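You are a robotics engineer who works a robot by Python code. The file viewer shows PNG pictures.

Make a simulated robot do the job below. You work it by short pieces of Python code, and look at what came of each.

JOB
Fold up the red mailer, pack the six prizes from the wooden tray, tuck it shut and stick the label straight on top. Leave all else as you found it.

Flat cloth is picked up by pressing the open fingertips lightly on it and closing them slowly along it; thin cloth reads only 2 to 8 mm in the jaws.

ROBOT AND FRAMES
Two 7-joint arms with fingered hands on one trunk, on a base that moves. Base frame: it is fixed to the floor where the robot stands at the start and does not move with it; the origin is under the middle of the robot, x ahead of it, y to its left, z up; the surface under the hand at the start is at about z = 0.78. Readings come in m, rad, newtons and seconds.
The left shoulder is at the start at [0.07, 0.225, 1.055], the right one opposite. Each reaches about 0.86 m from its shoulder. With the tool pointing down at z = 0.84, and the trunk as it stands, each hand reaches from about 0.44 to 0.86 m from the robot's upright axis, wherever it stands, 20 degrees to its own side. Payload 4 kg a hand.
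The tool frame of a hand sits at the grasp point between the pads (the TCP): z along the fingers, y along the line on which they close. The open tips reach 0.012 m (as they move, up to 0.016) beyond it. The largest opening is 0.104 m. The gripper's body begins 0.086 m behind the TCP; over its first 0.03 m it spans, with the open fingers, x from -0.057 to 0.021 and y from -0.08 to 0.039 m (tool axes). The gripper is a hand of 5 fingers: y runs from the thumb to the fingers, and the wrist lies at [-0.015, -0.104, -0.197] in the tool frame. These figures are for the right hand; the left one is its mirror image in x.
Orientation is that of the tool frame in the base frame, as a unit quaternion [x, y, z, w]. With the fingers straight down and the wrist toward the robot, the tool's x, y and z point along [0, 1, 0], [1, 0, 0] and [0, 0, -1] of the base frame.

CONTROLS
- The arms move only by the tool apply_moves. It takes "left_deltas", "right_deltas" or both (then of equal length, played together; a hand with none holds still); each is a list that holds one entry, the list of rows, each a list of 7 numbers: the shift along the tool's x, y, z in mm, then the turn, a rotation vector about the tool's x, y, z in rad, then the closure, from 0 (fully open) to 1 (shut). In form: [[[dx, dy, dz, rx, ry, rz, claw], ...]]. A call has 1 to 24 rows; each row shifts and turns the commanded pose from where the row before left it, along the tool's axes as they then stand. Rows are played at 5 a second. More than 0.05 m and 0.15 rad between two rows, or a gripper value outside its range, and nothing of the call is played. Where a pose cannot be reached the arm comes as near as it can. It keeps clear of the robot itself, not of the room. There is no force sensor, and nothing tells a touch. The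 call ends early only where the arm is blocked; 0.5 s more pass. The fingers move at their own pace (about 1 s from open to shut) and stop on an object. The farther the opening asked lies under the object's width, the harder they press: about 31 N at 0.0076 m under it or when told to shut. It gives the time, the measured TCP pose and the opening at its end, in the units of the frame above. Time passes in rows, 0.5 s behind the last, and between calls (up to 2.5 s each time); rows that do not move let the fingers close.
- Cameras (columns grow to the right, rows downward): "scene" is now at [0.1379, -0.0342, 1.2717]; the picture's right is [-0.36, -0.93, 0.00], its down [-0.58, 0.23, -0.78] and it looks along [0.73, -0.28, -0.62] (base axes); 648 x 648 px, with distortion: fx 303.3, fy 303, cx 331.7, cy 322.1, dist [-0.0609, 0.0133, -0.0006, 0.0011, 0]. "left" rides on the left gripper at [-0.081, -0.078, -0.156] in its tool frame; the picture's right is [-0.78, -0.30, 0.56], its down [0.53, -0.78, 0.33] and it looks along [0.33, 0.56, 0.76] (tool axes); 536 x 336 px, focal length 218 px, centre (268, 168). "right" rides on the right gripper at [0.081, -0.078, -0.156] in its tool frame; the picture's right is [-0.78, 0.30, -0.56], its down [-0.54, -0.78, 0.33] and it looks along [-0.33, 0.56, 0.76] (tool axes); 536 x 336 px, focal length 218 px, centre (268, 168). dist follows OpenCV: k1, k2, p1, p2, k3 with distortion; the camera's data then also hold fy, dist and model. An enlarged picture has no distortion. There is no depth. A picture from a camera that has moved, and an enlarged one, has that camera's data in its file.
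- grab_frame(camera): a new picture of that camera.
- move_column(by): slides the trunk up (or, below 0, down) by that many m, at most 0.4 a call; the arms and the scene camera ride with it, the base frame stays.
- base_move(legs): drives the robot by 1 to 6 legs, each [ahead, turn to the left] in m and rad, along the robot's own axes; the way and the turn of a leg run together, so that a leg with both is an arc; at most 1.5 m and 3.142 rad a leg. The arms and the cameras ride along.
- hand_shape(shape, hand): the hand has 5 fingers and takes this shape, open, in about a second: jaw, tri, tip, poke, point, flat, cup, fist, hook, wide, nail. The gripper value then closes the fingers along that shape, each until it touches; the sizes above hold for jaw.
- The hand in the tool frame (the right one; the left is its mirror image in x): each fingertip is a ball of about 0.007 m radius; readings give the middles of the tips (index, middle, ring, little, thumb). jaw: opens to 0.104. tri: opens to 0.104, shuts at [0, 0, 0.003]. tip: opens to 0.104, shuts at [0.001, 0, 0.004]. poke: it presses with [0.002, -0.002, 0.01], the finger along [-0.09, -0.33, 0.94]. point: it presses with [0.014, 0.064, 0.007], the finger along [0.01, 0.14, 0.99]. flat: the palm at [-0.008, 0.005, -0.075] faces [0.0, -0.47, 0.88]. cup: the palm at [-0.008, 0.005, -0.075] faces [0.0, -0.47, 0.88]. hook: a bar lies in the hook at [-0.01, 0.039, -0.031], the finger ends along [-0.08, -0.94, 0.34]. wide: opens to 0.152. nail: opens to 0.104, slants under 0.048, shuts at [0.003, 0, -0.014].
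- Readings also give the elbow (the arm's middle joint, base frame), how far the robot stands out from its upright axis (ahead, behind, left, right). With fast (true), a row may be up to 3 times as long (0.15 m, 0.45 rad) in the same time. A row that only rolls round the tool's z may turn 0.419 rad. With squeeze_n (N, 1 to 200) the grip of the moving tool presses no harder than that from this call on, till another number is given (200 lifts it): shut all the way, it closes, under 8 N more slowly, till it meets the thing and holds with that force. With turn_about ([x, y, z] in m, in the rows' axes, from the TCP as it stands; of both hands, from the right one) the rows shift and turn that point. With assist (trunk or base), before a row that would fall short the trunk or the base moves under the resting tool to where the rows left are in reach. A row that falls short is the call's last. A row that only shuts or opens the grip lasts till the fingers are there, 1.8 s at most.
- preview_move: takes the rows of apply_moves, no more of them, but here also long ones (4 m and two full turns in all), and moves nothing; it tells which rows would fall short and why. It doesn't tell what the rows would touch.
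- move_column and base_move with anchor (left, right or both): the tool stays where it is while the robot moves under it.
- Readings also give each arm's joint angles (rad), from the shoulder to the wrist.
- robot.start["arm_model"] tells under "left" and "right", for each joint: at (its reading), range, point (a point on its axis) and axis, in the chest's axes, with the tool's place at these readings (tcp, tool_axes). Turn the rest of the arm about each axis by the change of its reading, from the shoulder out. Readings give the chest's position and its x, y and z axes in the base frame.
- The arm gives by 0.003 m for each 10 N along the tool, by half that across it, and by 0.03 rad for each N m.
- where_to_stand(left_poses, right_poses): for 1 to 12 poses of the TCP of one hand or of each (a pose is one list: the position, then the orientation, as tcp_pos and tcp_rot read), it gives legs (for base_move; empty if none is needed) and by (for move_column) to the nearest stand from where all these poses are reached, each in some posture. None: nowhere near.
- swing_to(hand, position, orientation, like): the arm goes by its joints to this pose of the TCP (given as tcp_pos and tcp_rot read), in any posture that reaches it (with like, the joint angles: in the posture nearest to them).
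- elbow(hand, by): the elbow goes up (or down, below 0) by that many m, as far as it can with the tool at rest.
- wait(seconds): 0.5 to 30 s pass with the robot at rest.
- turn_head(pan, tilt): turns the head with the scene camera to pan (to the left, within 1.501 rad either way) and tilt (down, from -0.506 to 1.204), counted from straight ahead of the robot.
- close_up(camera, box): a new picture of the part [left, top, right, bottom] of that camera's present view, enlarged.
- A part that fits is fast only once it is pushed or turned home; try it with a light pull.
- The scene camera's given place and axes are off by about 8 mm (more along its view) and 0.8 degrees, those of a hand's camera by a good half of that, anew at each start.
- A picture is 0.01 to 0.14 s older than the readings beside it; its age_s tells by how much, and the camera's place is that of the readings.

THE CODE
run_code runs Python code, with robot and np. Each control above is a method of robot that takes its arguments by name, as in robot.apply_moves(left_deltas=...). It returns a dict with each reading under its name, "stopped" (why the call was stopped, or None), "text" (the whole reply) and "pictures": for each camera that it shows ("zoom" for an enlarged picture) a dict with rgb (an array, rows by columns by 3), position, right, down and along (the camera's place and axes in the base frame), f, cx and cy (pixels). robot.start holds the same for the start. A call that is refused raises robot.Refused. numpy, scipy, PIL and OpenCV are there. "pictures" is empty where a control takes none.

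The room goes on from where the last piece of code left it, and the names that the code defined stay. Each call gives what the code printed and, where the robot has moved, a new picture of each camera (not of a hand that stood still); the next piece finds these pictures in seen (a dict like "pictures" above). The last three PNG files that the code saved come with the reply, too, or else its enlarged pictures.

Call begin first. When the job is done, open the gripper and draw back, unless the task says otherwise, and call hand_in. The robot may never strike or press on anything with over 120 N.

Request:
begin()

```text
The code runs in /workdir/runs/start0.
clock: 0.0
left_tcp_pos: [0.5439, 0.166, 0.8937]
left_tcp_rot: [0.707, 0.707, 0.0, 0.0]
left_finger_gap: 0.1038
left_shape: jaw
left_fingertips: [[-0.0061, 0.0583, 0.0025], [0.0103, 0.0586, 0.0042], [0.0277, 0.0603, -0.0009], [0.0435, 0.0572, -0.019], [0.0, -0.0588, 0.0019]]
left_joint angles: [0.799, 0.335, -0.401, 2.021, 0.407, -2.004, 0.552]
left_elbow: [0.3077, 0.327, 0.8488]
right_tcp_pos: [0.5365, -0.2893, 0.9055]
right_tcp_rot: [0.707, 0.707, 0.0, 0.0]
right_finger_gap: 0.1036
right_shape: jaw
right_fingertips: [[0.0063, 0.0577, 0.0027], [-0.0108, 0.0596, 0.0041], [-0.0286, 0.0593, -0.0005], [-0.044, 0.0569, -0.0196], [-0.0003, -0.0591, 0.0018]]
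right_joint angles: [0.771, 0.759, -0.305, 2.021, 0.787, -1.808, 0.534]
right_elbow: [0.2538, -0.4467, 0.893]
trunk travel left (down, up): [-0.55, 0.39]
robot x, y, heading: [0.0029, -0.0021, -0.0]
stands out: [0.621, 0.27, 0.396, 0.528]
chest position: [0.0013, -0.001, 1.0551]
chest axes: [[1.0, 0.0, -0.0002], [0.0, 1.0, 0.0001], [0.0002, -0.0001, 1.0]]
head pan, tilt: [-0.372, 0.674]
at 0 s; pictures: scene, right, left
```

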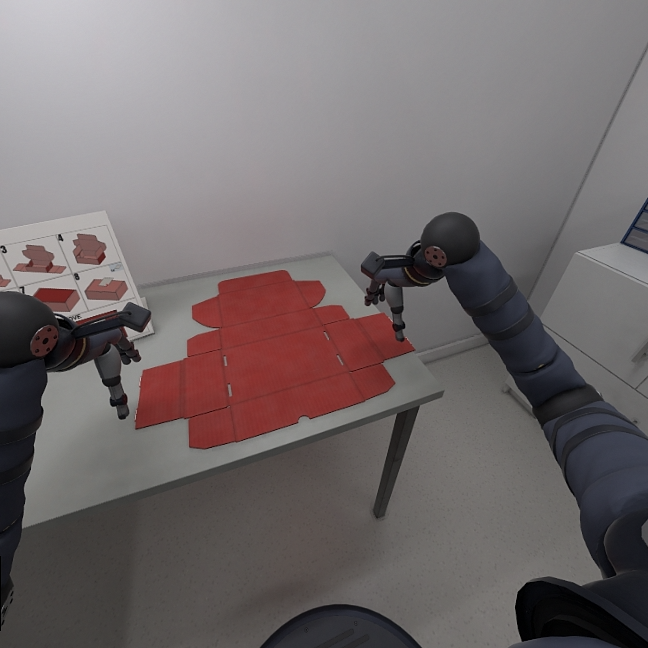

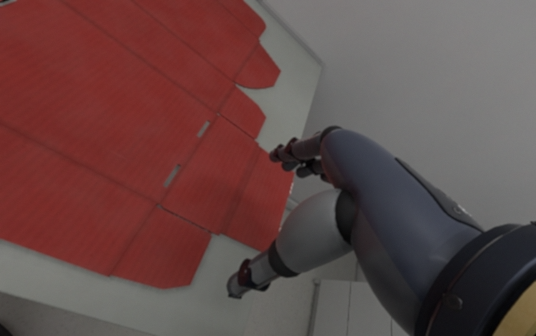

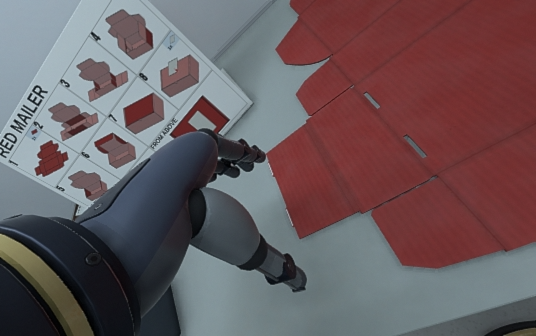

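```python
import numpy as np, cv2
from PIL import Image
print(robot.start.keys())
print(robot.start['arm_model'])
r=robot.turn_head(pan=0.4,tilt=0.6)
print(r['text'])
p=r['pictures']; print(p.keys())
for k,v in p.items(): print(k,{a:(b if a!='rgb' else b.shape) for a,b in v.items()})
```

```text
dict_keys(['stopped', 'text', 'clock', 'left_tcp_pos', 'left_tcp_rot', 'left_finger_gap', 'left_shape', 'left_fingertips', 'left_joint angles', 'left_elbow', 'right_tcp_pos', 'right_tcp_rot', 'right_finger_gap', 'right_shape', 'right_fingertips', 'right_joint angles', 'right_elbow', 'trunk travel left (down, up)', 'robot x, y, heading', 'stands out', 'chest position', 'chest axes', 'head pan, tilt', 'pictures', 'arm_model'])
{'left': {'at': [0.80006, 0.33441, -0.4016, 2.02109, 0.40614, -2.00364, 0.55117], 'range': [[-1.15192, 2.96706], [-0.40143, 2.56563], [-2.56563, 2.56563], [0.03491, 2.51327], [-2.86234, 2.86234], [-2.00713, 2.00713], [-3.00197, 3.00197]], 'point': [[0.0698, 0.1551, 0.0001], [0.0698, 0.2251, 0.0001], [0.1369, 0.2576, -0.0651], [0.3082, 0.326, -0.2056], [0.363, 0.2815, -0.1331], [0.4399, 0.1814, 0.0356], [0.473, 0.1814, -0.0083]], 'axis': [[0.0, -1.0, 0.0001], [0.6965, 0.0, 0.7175], [-0.6778, -0.3282, 0.6579], [-0.0555, -0.8694, -0.4909], [-0.3651, 0.4753, -0.8005], [-0.4181, -0.852, -0.3152], [-0.6019, 0.0, 0.7986]], 'slides': [False, False, False, False, False, False, False], 'tcp': [0.5444, 0.1664, -0.1616], 'tool_axes': [[-0.0001, 1.0, 0.0], [1.0, 0.0001, 0.0001], [0.0001, 0.0, -1.0]]}, 'right': {'at': [0.77109, 0.75835, -0.30596, 2.02057, 0.78697, -1.80834, 0.53459], 'range': [[-1.15192, 2.96706], [-0.40143, 2.56563], [-2.56563, 2.56563], [0.03491, 2.51327], [-2.86234, 2.86234], [-2.00713, 2.00713], [-3.00197, 3.00197]], 'point': [[0.0698, -0.1549, 0.0001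], [0.0698, -0.2249, 0.0001], [0.1199, -0.293, -0.0514], [0.2534, -0.4475, -0.1613], [0.3219, -0.4088, -0.0977], [0.4327, -0.3043, 0.048], [0.4658, -0.3043, 0.0041]], 'axis': [[0.0, -1.0, 0.0001], [-0.717, 0.0, -0.6971], [0.506, -0.6878, -0.5205], [-0.2412, -0.6922, 0.6802], [0.5258, 0.4959, 0.6911], [0.4074, -0.86, 0.3072], [0.602, 0.0, -0.7985]], 'slides': [False, False, False, False, False, False, False], 'tcp': [0.5372, -0.2893, -0.1492], 'tool_axes': [[-0.0006, 1.0, -0.0005], [1.0, 0.0006, 0.0002], [0.0002, -0.0005, -1.0]]}}
clock: 1.5
left_tcp_pos: [0.5439, 0.166, 0.8937]
left_tcp_rot: [0.707, 0.707, 0.0, 0.0]
left_finger_gap: 0.1038
left_shape: jaw
left_fingertips: [[-0.0061, 0.0583, 0.0025], [0.0103, 0.0586, 0.0042], [0.0277, 0.0603, -0.0009], [0.0435, 0.0572, -0.019], [0.0, -0.0588, 0.0019]]
left_joint angles: [0.799, 0.335, -0.401, 2.021, 0.407, -2.004, 0.552]
left_elbow: [0.3077, 0.327, 0.8488]
right_tcp_pos: [0.5365, -0.2893, 0.9055]
right_tcp_rot: [0.707, 0.707, 0.0, 0.0]
right_finger_gap: 0.1036
right_shape: jaw
right_fingertips: [[0.0063, 0.0577, 0.0027], [-0.0108, 0.0596, 0.0041], [-0.0286, 0.0593, -0.0005], [-0.044, 0.0569, -0.0196], [-0.0003, -0.0591, 0.0018]]
right_joint angles: [0.771, 0.759, -0.305, 2.021, 0.787, -1.808, 0.534]
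right_elbow: [0.2538, -0.4467, 0.893]
trunk travel left (down, up): [-0.55, 0.39]
robot x, y, heading: [0.0029, -0.0021, -0.0]
stands out: [0.621, 0.27, 0.396, 0.528]
chest position: [0.0013, -0.001, 1.0551]
chest axes: [[1.0, 0.0, -0.0002], [0.0, 1.0, 0.0001], [0.0002, -0.0001, 1.0]]
head pan, tilt: [0.398, 0.6]
dict_keys([])
at 2 s; pictures: scene
```

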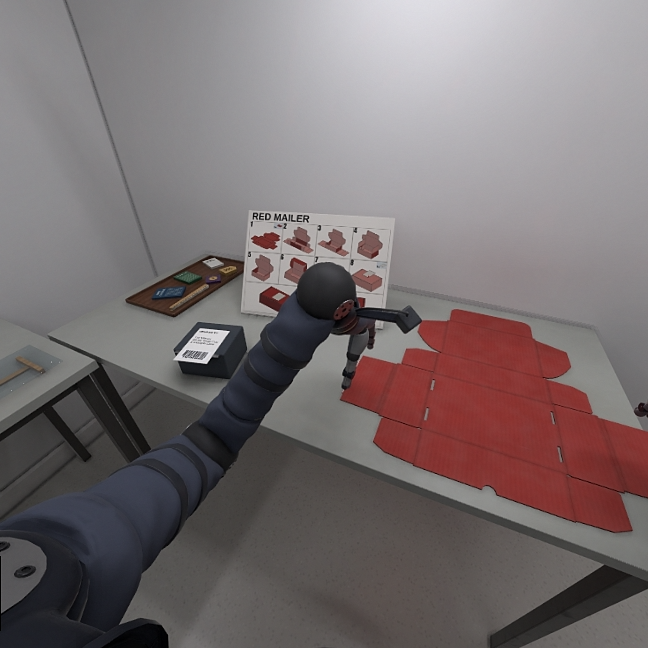

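```python
from scipy.spatial.transform import Rotation as R, Slerp
S={}
def upd(r):
    for k,v in r.items():
        if k not in('pictures','text'): S[k]=v
    if r.get('stopped'): print('STOPPED:',r['stopped'])
    return r
upd(r)
def pose(h):
    return np.array(S[h+'_tcp_pos'],float), R.from_quat(S[h+'_tcp_rot'])
print(seen.keys(), {a:(b if a!='rgb' else b.shape) for a,b in seen['scene'].items()})
r=robot.apply_moves(left_deltas=[[[-0,0,-40,0,0,0,0]]*3+[[-40,0,0,0,0,0,0]]*2])
print(r['text']); upd(r)
print(r['pictures'].keys())
```

```text
dict_keys(['scene', 'right', 'left']) {'position': array([0.1396, 0.0375, 1.2788]), 'right': array([ 3.875e-01, -9.219e-01, -1.000e-04]), 'down': array([-0.5213, -0.219 , -0.8248]), 'along': array([ 0.7603,  0.3196, -0.5654]), 'f': 303.3, 'cx': 331.7, 'cy': 322.1, 'fy': 303.0, 'dist': array([-0.0609,  0.0133, -0.0006,  0.0011,  0.    ]), 'model': 'radial', 'age_s': 0.096, 'rgb': (648, 648, 3)}
clock: 3.2
left_tcp_pos: [0.5466, 0.0879, 1.0157]
left_tcp_rot: [0.707, 0.707, 0.0, -0.001]
left_finger_gap: 0.1038
left_shape: jaw
left_fingertips: [[-0.0061, 0.0583, 0.0025], [0.0103, 0.0586, 0.0042], [0.0277, 0.0603, -0.0009], [0.0435, 0.0572, -0.019], [0.0, -0.0588, 0.0019]]
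left_joint angles: [1.506, 0.463, -0.99, 1.834, 0.991, -1.897, 1.086]
left_elbow: [0.3735, 0.3561, 1.0488]
right_tcp_pos: [0.538, -0.289, 0.9052]
right_tcp_rot: [0.707, 0.707, 0.0, 0.0]
right_finger_gap: 0.1036
right_shape: jaw
right_fingertips: [[0.0063, 0.0577, 0.0027], [-0.0108, 0.0596, 0.0041], [-0.0286, 0.0593, -0.0005], [-0.044, 0.0569, -0.0196], [-0.0003, -0.0591, 0.0018]]
right_joint angles: [0.761, 0.757, -0.304, 2.021, 0.782, -1.803, 0.532]
right_elbow: [0.2526, -0.4479, 0.8931]
left joints allow a turn about the tool's z of: [2.618, -2.094]
trunk travel left (down, up): [-0.55, 0.39]
robot x, y, heading: [0.0029, -0.0021, -0.0]
stands out: [0.623, 0.27, 0.432, 0.527]
chest position: [0.0002, 0.0009, 1.0587]
chest axes: [[1.0, 0.0002, -0.0008], [-0.0002, 1.0, -0.0003], [0.0008, 0.0003, 1.0]]
head pan, tilt: [0.398, 0.6]
dict_keys([])
at 3 s; pictures: scene, left
```

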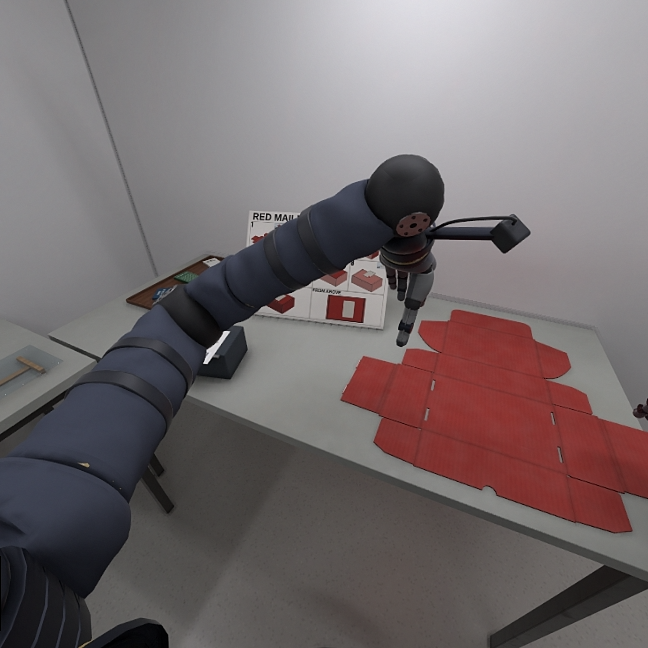

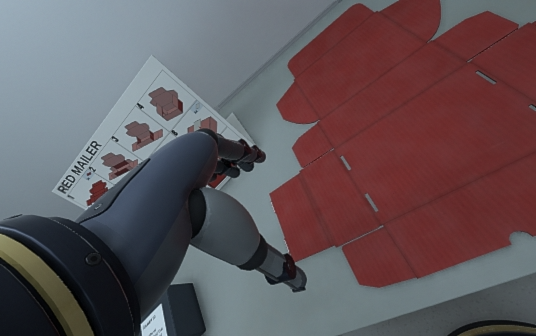

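```python
CL={'left':0.0,'right':0.0}
RD=R.from_quat([0.70711,0.70711,0,0])
def rows_for(p0,R0,wps,claw0,step=0.03,astep=0.12,n_force=None):
    # wps: list of (p,R,claw[,n])
    rows=[];p=np.array(p0,float);Rc=R0;c=claw0
    for w in wps:
        p1=np.array(w[0],float) if w[0] is not None else p
        R1=w[1] if w[1] is not None else Rc
        c1=w[2] if len(w)>2 and w[2] is not None else c
        d=np.linalg.norm(p1-p); a=(Rc.inv()*R1).magnitude()
        n=max(1,int(np.ceil(d/step-1e-6)),int(np.ceil(a/astep-1e-6)))
        if len(w)>3 and w[3]: n=w[3]
        rv=(Rc.inv()*R1).as_rotvec()/n; dp=(p1-p)/n
        for i in range(n):
            rows.append(list(Rc.inv().apply(dp)*1000)+list(rv)+[float(np.clip(c+(c1-c)*(i+1)/n,0,1))])
            Rc=Rc*R.from_rotvec(rv)
        p=p1;c=c1
    return rows,c
def play(rl=None,rr=None,**kw):
    n=max(len(rl or []),len(rr or []))
    if rl and len(rl)<n: rl=rl+[[0]*6+[rl[-1][6]]]*(n-len(rl))
    if rr and len(rr)<n: rr=rr+[[0]*6+[rr[-1][6]]]*(n-len(rr))
    for i in range(0,n,24):
        a={}
        if rl: a['left_deltas']=[[list(map(float,x)) for x in rl[i:i+24]]]
        if rr: a['right_deltas']=[[list(map(float,x)) for x in rr[i:i+24]]]
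        r=upd(robot.apply_moves(**a,**kw))
        if rl: CL['left']=rl[min(i+23,n-1)][6]
        if rr: CL['right']=rr[min(i+23,n-1)][6]
        if r.get('stopped'): return r
    return r
def st(h=None):
    for k in ([h] if h else ['left','right']):
        p,Q=pose(k); M=Q.as_matrix()
        print(k,np.round(p,4),'y',np.round(M[:,1],2),'z',np.round(M[:,2],2),'gap',S[k+'_finger_gap'],'elb',S[k+'_elbow'],'q',S[k+'_joint angles'])
def mv(h,*wps,step=0.03,astep=0.12,quiet=False,**kw):
    p,Q=pose(h)
    rows,c=rows_for(p,Q,wps,CL[h],step,astep)
    r=play(**{'rl' if h=='left' else 'rr':rows},**kw)
    if not quiet: st(h)
    return r
def pv(h,*wps):
    p,Q=pose(h)
    rows,c=rows_for(p,Q,wps,CL[h],0.2,0.6)
    r=robot.preview_move(**{h+'_deltas':[[list(map(float,x)) for x in rows]]})
    print(r['text']); return r
def save(pic,name,scale=1):
    im=pic['rgb'] if isinstance(pic,dict) else pic
    im=np.asarray(im).astype(np.uint8)
    if scale!=1: im=cv2.resize(im,None,fx=scale,fy=scale,interpolation=cv2.INTER_CUBIC)
    Image.fromarray(im).save(name)
def zoom(cam,box,name=None):
    r=robot.close_up(camera=cam,box=[int(b) for b in box]); z=r['pictures']['zoom']
    if name: save(z,name)
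    return z
def grab(cam):
    r=robot.grab_frame(camera=cam); return r['pictures'][cam]
r=mv('left',([0.42,0.55,1.0],R.from_euler('z',0.7)*RD))
print(r['text'])
```

```text
left [0.4192 0.5489 0.9961] y [ 0.77  0.64 -0.01] z [-0.   -0.01 -1.  ] gap 0.1038 elb [0.0493, 0.5549, 1.0713] q [1.459, 1.686, -1.03, 1.929, 1.225, -1.571, 0.874]
clock: 6.8
left_tcp_pos: [0.4192, 0.5489, 0.9961]
left_tcp_rot: [0.422, 0.906, -0.003, 0.0]
left_finger_gap: 0.1038
left_shape: jaw
left_fingertips: [[-0.0061, 0.0583, 0.0025], [0.0103, 0.0586, 0.0042], [0.0277, 0.0603, -0.0009], [0.0435, 0.0572, -0.019], [0.0, -0.0588, 0.0019]]
left_joint angles: [1.459, 1.686, -1.03, 1.929, 1.225, -1.571, 0.874]
left_elbow: [0.0493, 0.5549, 1.0713]
right_tcp_pos: [0.5374, -0.2884, 0.9064]
right_tcp_rot: [0.707, 0.707, 0.0, 0.0]
right_finger_gap: 0.1036
right_shape: jaw
right_fingertips: [[0.0063, 0.0577, 0.0027], [-0.0108, 0.0596, 0.0041], [-0.0286, 0.0593, -0.0005], [-0.044, 0.0569, -0.0196], [-0.0003, -0.0591, 0.0018]]
right_joint angles: [0.761, 0.759, -0.305, 2.021, 0.782, -1.799, 0.534]
right_elbow: [0.2515, -0.4462, 0.8942]
left joints allow a turn about the tool's z of: [2.094, -0.524]
trunk travel left (down, up): [-0.554, 0.386]
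robot x, y, heading: [0.0029, -0.0021, -0.0]
stands out: [0.614, 0.27, 0.629, 0.528]
chest position: [-0.0, 0.0002, 1.0595]
chest axes: [[1.0, 0.0, 0.0], [0.0, 1.0, -0.0002], [0.0, 0.0002, 1.0]]
head pan, tilt: [0.398, 0.6]
at 7 s; pictures: scene, left
```

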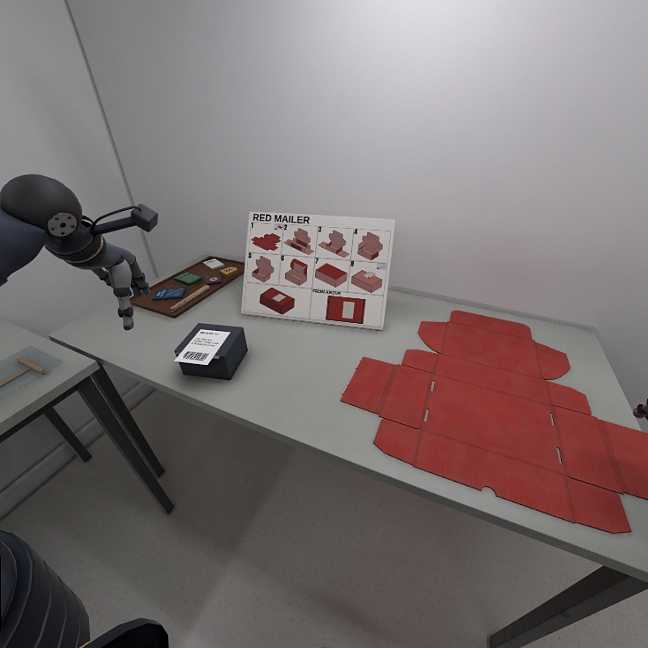

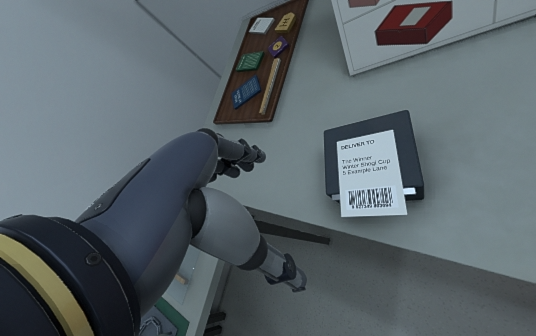

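```python
z=zoom('scene',[235,190,405,340],'card.png'); print({a:(b if a!='rgb' else b.shape) for a,b in z.items()})
zoom('scene',[120,225,250,335],'tray.png')
zoom('scene',[160,305,260,395],'lab.png');
```

```text
{'position': array([0.1395, 0.0378, 1.2822]), 'right': array([ 3.876e-01, -9.218e-01,  1.000e-04]), 'down': array([-0.5212, -0.2193, -0.8248]), 'along': array([ 0.7604,  0.3196, -0.5654]), 'f': 1138.3, 'cx': 369.5, 'cy': 542.4, 'age_s': 0.099, 'rgb': (648, 648, 3)}
at 7 s; pictures: card.png, tray.png, lab.png
```

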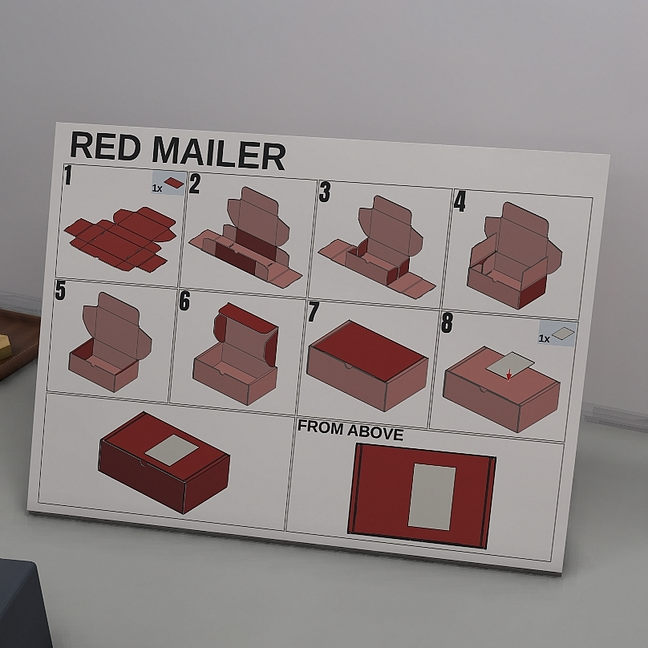

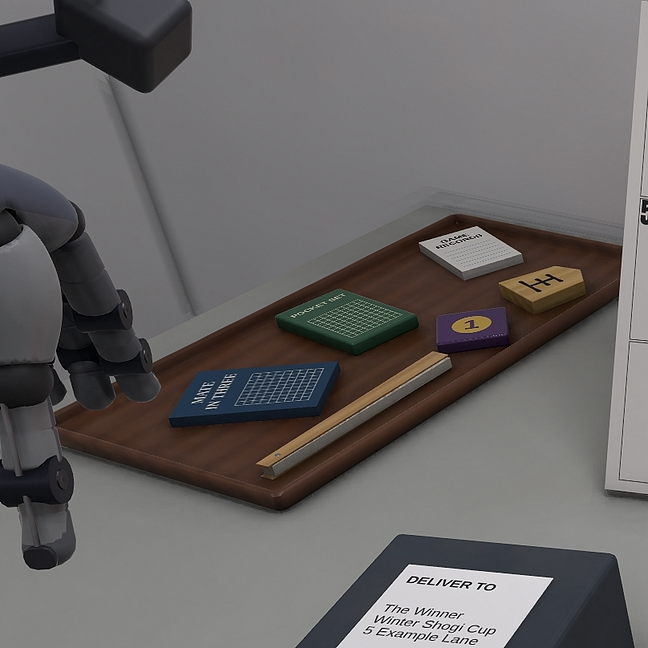

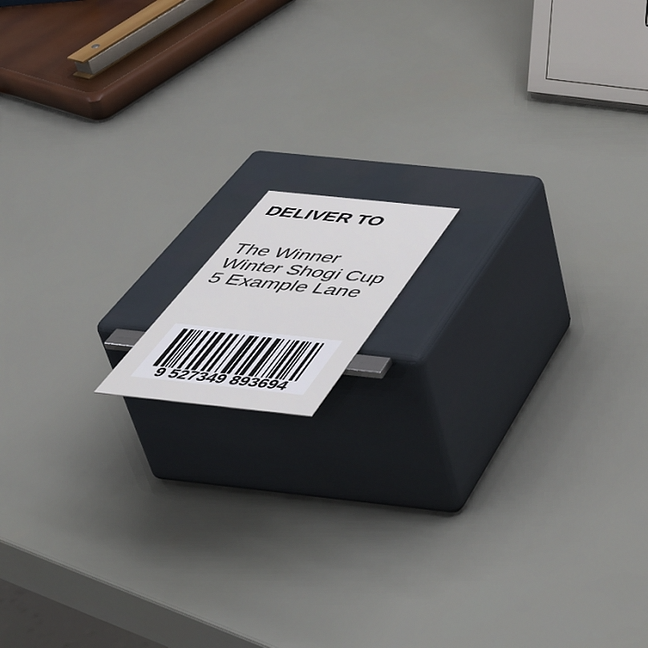

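```python
zoom('scene',[245,215,320,290],'c1.png')
zoom('scene',[315,220,390,295],'c2.png')
zoom('scene',[305,260,385,335],'c3.png');
```

```text
at 7 s; pictures: c1.png, c2.png, c3.png
```

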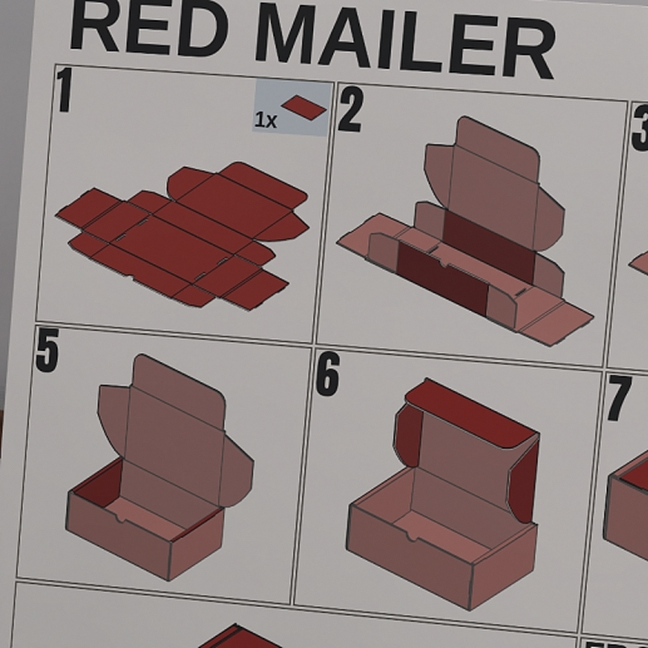

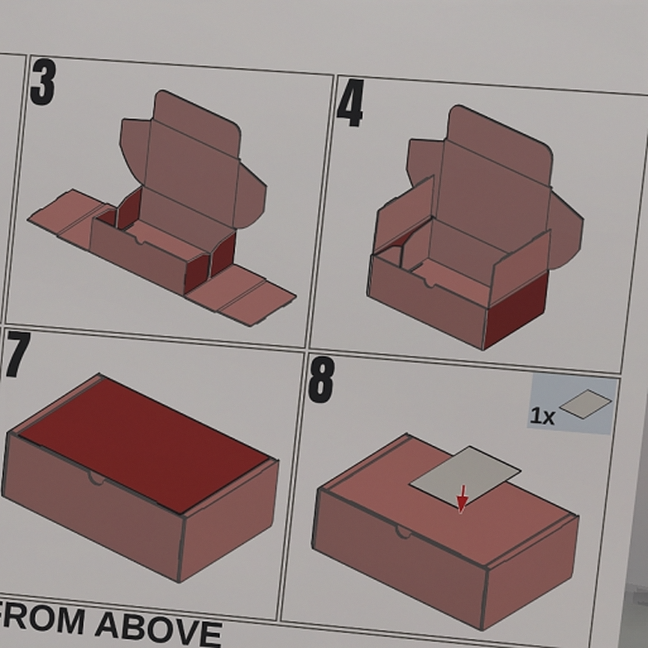

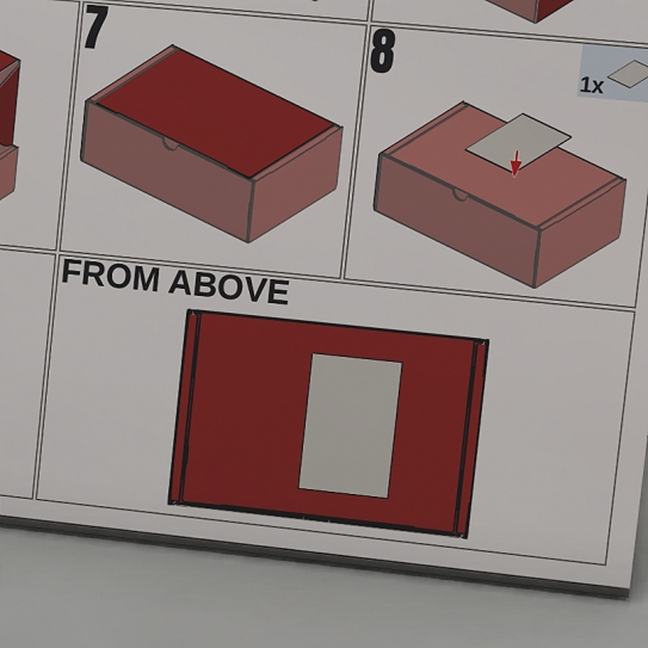

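```python
r=mv('right',([0.42,-0.55,1.0],R.from_euler('z',-0.7)*RD))
upd(robot.turn_head(pan=-0.1,tilt=0.75))
P1=grab('scene'); save(P1,'s1.png',2)
print({a:(b if a!='rgb' else b.shape) for a,b in P1.items()})
```

```text
right [ 0.4176 -0.5509  0.999 ] y [ 0.77 -0.64 -0.  ] z [ 0.  0. -1.] gap 0.1036 elb [0.099, -0.5452, 0.9888] q [0.18, 1.314, 0.504, 1.927, 0.991, -1.862, 0.719]
{'position': array([ 0.1402, -0.009 ,  1.2701]), 'right': array([-0.0991, -0.9951,  0.    ]), 'down': array([-0.6783,  0.0676, -0.7316]), 'along': array([ 0.728 , -0.0725, -0.6817]), 'f': 303.3, 'cx': 331.7, 'cy': 322.1, 'fy': 303.0, 'dist': array([-0.0609,  0.0133, -0.0006,  0.0011,  0.    ]), 'model': 'radial', 'age_s': 0.111, 'rgb': (648, 648, 3)}
at 11 s; pictures: scene, right, s1.png
```

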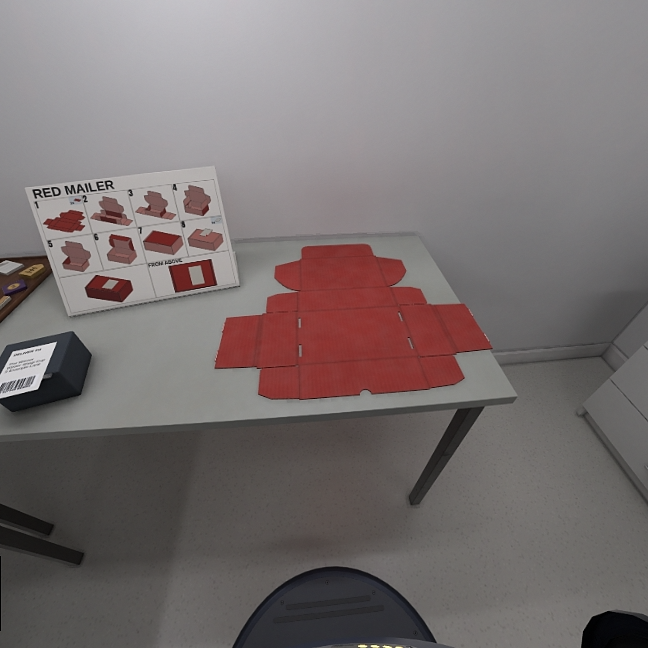

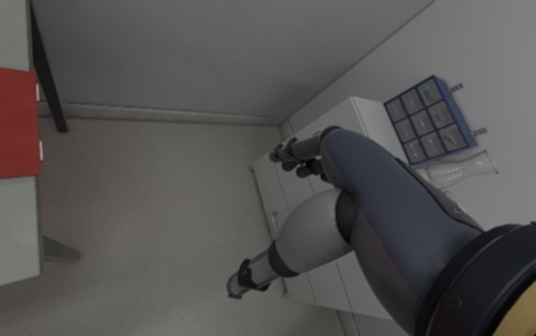

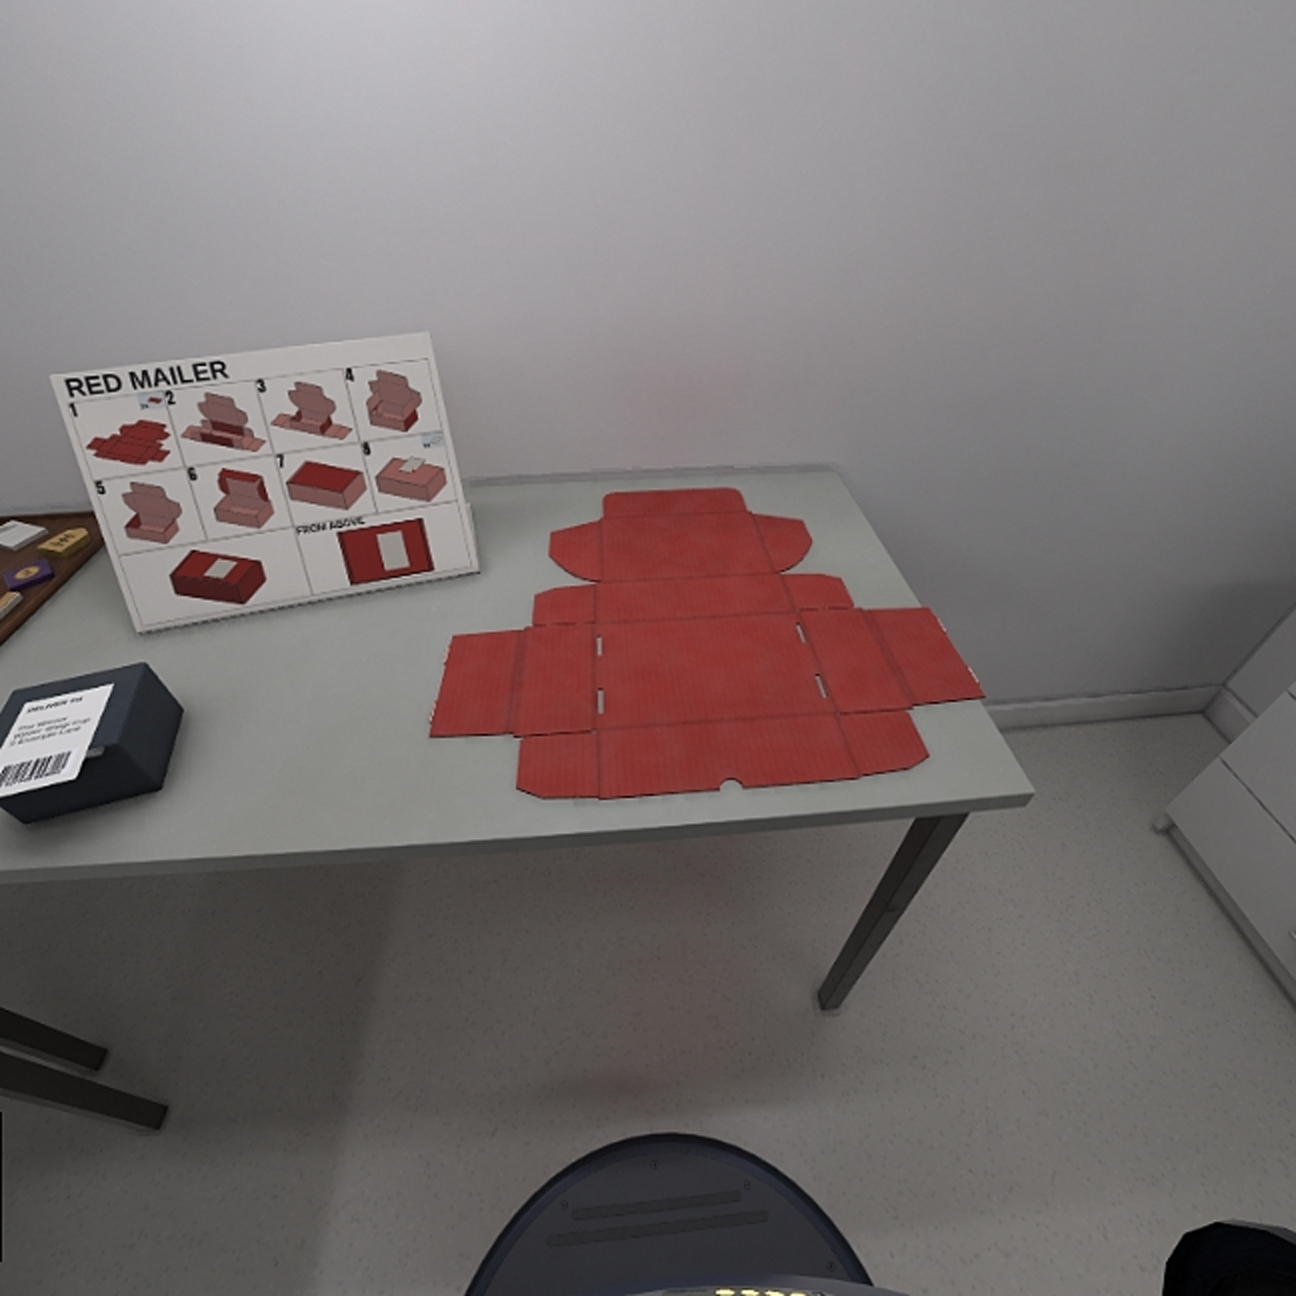

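```python
def KD(P):
    K=np.array([[P['f'],0,P['cx']],[0,P.get('fy',P['f']),P['cy']],[0,0,1.]]); D=np.array(P.get('dist',np.zeros(5)),float)
    return K,D
def Rcam(P): return np.array([P['right'],P['down'],P['along']],float)
def proj(P,X):
    X=np.atleast_2d(np.array(X,float)); Xc=(X-np.array(P['position']))@Rcam(P).T
    K,D=KD(P); x=Xc[:,0]/Xc[:,2]; y=Xc[:,1]/Xc[:,2]; r2=x*x+y*y
    f=1+D[0]*r2+D[1]*r2**2+D[4]*r2**3
    xd=x*f+2*D[2]*x*y+D[3]*(r2+2*x*x); yd=y*f+D[2]*(r2+2*y*y)+2*D[3]*x*y
    uv=np.stack([K[0,0]*xd+K[0,2],K[1,1]*yd+K[1,2]],1); uv[Xc[:,2]<=0]=-1e4
    return uv
def ray(P,uv):
    K,D=KD(P); n=cv2.undistortPointsIter(np.array(uv,float).reshape(-1,1,2),K,D,None,None,(3,30,1e-9)).reshape(-1,2)
    d=np.c_[n,np.ones(len(n))]@Rcam(P); return d/np.linalg.norm(d,axis=1,keepdims=True)
def onz(P,uv,z):
    d=ray(P,uv); o=np.array(P['position']); t=(z-o[2])/d[:,2]; return o+d*t[:,None]
def onplane(P,uv,p0,n):
    d=ray(P,uv); o=np.array(P['position']); t=((np.array(p0)-o)@np.array(n))/(d@np.array(n)); return o+d*t[:,None]
def tri(*obs):
    A=np.zeros((3,3));b=np.zeros(3);L=[]
    for P,uv in obs:
        d=ray(P,[uv])[0];o=np.array(P['position']);M=np.eye(3)-np.outer(d,d);A+=M;b+=M@o;L.append((M,o))
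    X=np.linalg.solve(A,b); return X,[round(float(np.linalg.norm(M@(X-o))),4) for M,o in L]
def rect(P,z,x0,x1,y0,y1,res=0.0006,grid=0.05,name=None):
    xs=np.arange(x1,x0,-res); ys=np.arange(y1,y0,-res)
    X,Y=np.meshgrid(xs,ys,indexing='ij')
    uv=proj(P,np.c_[X.ravel(),Y.ravel(),np.full(X.size,z)]).reshape(X.shape+(2,)).astype(np.float32)
    im=cv2.remap(np.asarray(P['rgb']).astype(np.uint8),uv[...,0],uv[...,1],cv2.INTER_CUBIC)
    if grid:
        for gx in np.arange(np.ceil(x0/grid)*grid,x1,grid):
            i=int(round((x1-gx)/res)); cv2.putText(im,'%.2f'%gx,(2,i),0,0.4,(255,255,0),1)
            for gy in np.arange(np.ceil(y0/grid)*grid,y1,grid):
                j=int(round((y1-gy)/res)); cv2.drawMarker(im,(j,i),(0,255,255),0,6,1)
        for gy in np.arange(np.ceil(y0/grid)*grid,y1,grid):
            j=int(round((y1-gy)/res)); cv2.putText(im,'%.2f'%gy,(j-15,12),0,0.4,(255,255,0),1)
    if name: save(im,name)
    return im
Z1=zoom('scene',[205,175,505,475],'z1.png')
rect(Z1,0.78,0.4,1.0,-0.45,0.25,name='r1.png');
```

```text
at 11 s; pictures: z1.png, r1.png
```

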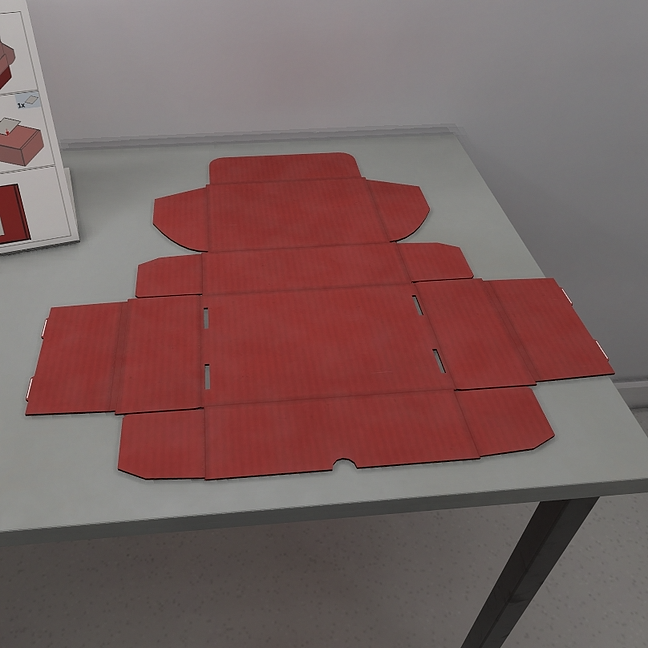

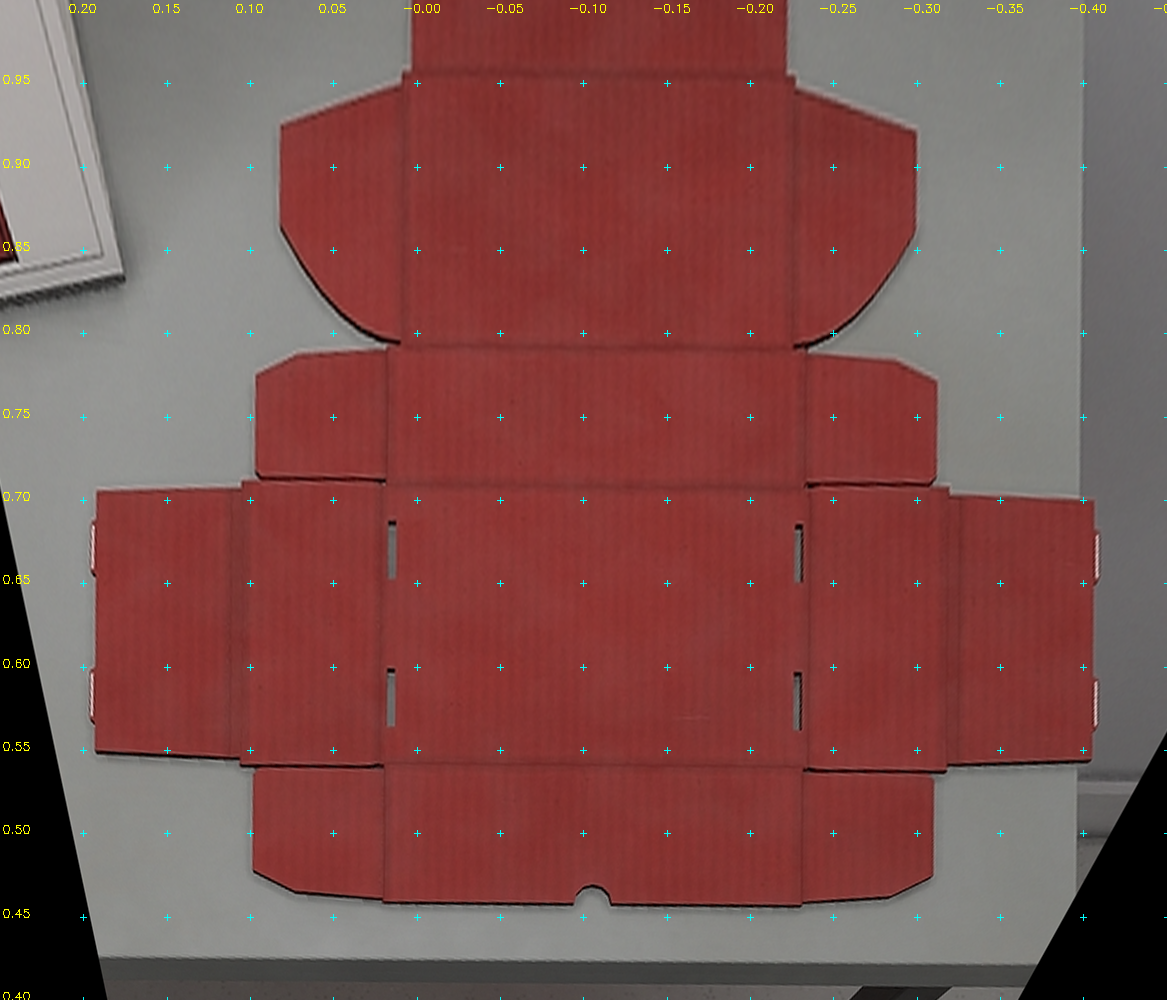

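```python
zoom('scene',[210,305,320,415],'z1.png')
zoom('scene',[395,295,505,405],'z2.png')
zoom('scene',[270,215,410,355],'z3.png');
```

```text
at 11 s; pictures: z1.png, z2.png, z3.png
```

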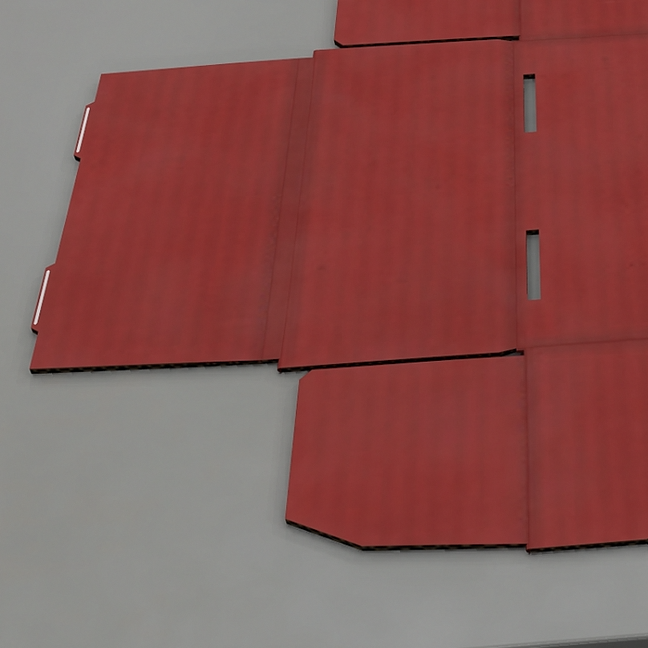

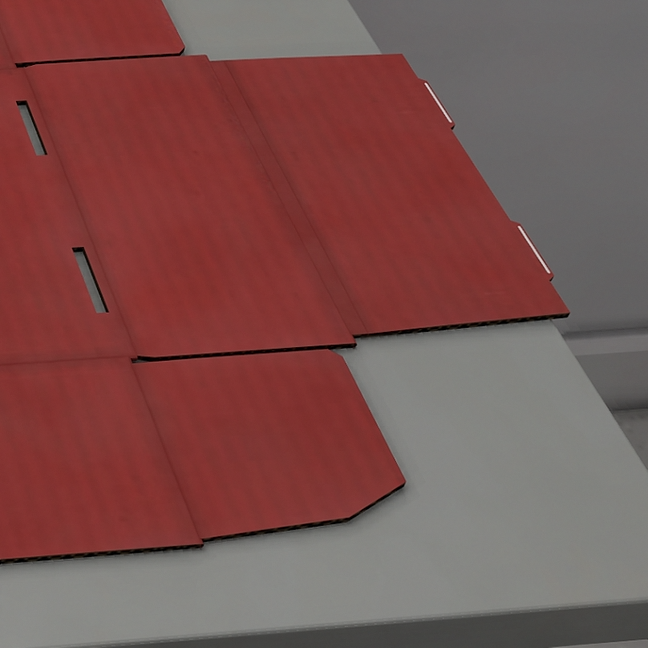

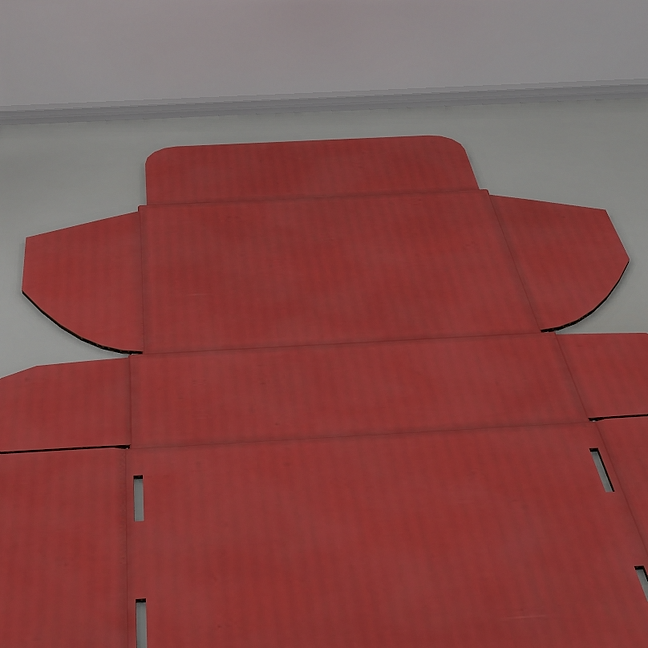

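```python
import time
r=mv('right',([0.50,-0.12,0.98],R.from_euler('z',1.2)*RD))
def zat(cam,X,half,name=None,P=None):
    P=P or grab(cam); uv=proj(P,X)[0]; H,W=P['rgb'].shape[:2]
    hy=half*H/W
    u=np.clip(uv[0],half,W-half); v=np.clip(uv[1],hy,H-hy)
    return zoom(cam,[u-half,v-hy,u+half,v+hy],name)
def tips(h):
    p,Q=pose(h); return p+Q.apply(np.array(S[h+'_fingertips']))
ims=[]
for sh in ['jaw','nail','poke','tip','flat','hook']:
    upd(robot.hand_shape(shape=sh,hand='right'))
    z=zat('scene',pose('right')[0]+[0,0,0.04],75)
    im=np.array(z['rgb']).astype(np.uint8).copy()
    for t in proj(z,tips('right')): cv2.circle(im,(int(t[0]),int(t[1])),3,(0,255,0),-1)
    cv2.putText(im,sh,(10,30),0,1,(255,255,0),2); ims.append(im)
    print(sh,S['right_fingertips'],S['right_finger_gap'])
save(np.vstack([np.hstack(ims[:3]),np.hstack(ims[3:])]),'shapes.png')
```

```text
right [ 0.5007 -0.119   0.9792] y [ 0.37  0.93 -0.01] z [-0.   -0.01 -1.  ] gap 0.104 elb [0.3341, -0.3947, 0.9646] q [1.168, 0.581, -0.602, 1.826, 1.475, -1.714, -0.152]
jaw [[0.0063, 0.0577, 0.0027], [-0.0108, 0.0596, 0.0041], [-0.0286, 0.0593, -0.0005], [-0.044, 0.0569, -0.0196], [-0.0003, -0.0591, 0.0018]] 0.104
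nail [[0.0009, 0.0581, 0.0033], [-0.009, -0.0042, -0.0455], [-0.0242, -0.0082, -0.0487], [-0.0373, -0.0086, -0.0558], [-0.0003, -0.0591, 0.0018]] 0.1032
poke [[0.0017, 0.0016, 0.004], [-0.009, -0.0032, -0.0424], [-0.0257, -0.007, -0.0494], [-0.0395, -0.008, -0.0558], [0.0127, 0.0004, -0.0362]] 0.0003
tip [[0.0006, 0.058, 0.0028], [-0.0093, -0.0025, -0.047], [-0.0248, -0.0071, -0.0553], [-0.0367, -0.0091, -0.062], [0.0, -0.0575, 0.0025]] 0.0926
flat [[0.0099, 0.0932, -0.0196], [-0.0112, 0.0992, -0.0126], [-0.0322, 0.0919, -0.0168], [-0.0555, 0.0658, -0.0283], [0.0471, 0.0527, -0.0442]] 0.0
hook [[0.0082, 0.0341, -0.0159], [-0.0101, 0.0395, -0.0092], [-0.0284, 0.0352, -0.0142], [-0.0476, 0.0258, -0.0288], [0.0483, 0.0494, -0.0424]] 0.0403
at 21 s; pictures: scene, right, shapes.png
```

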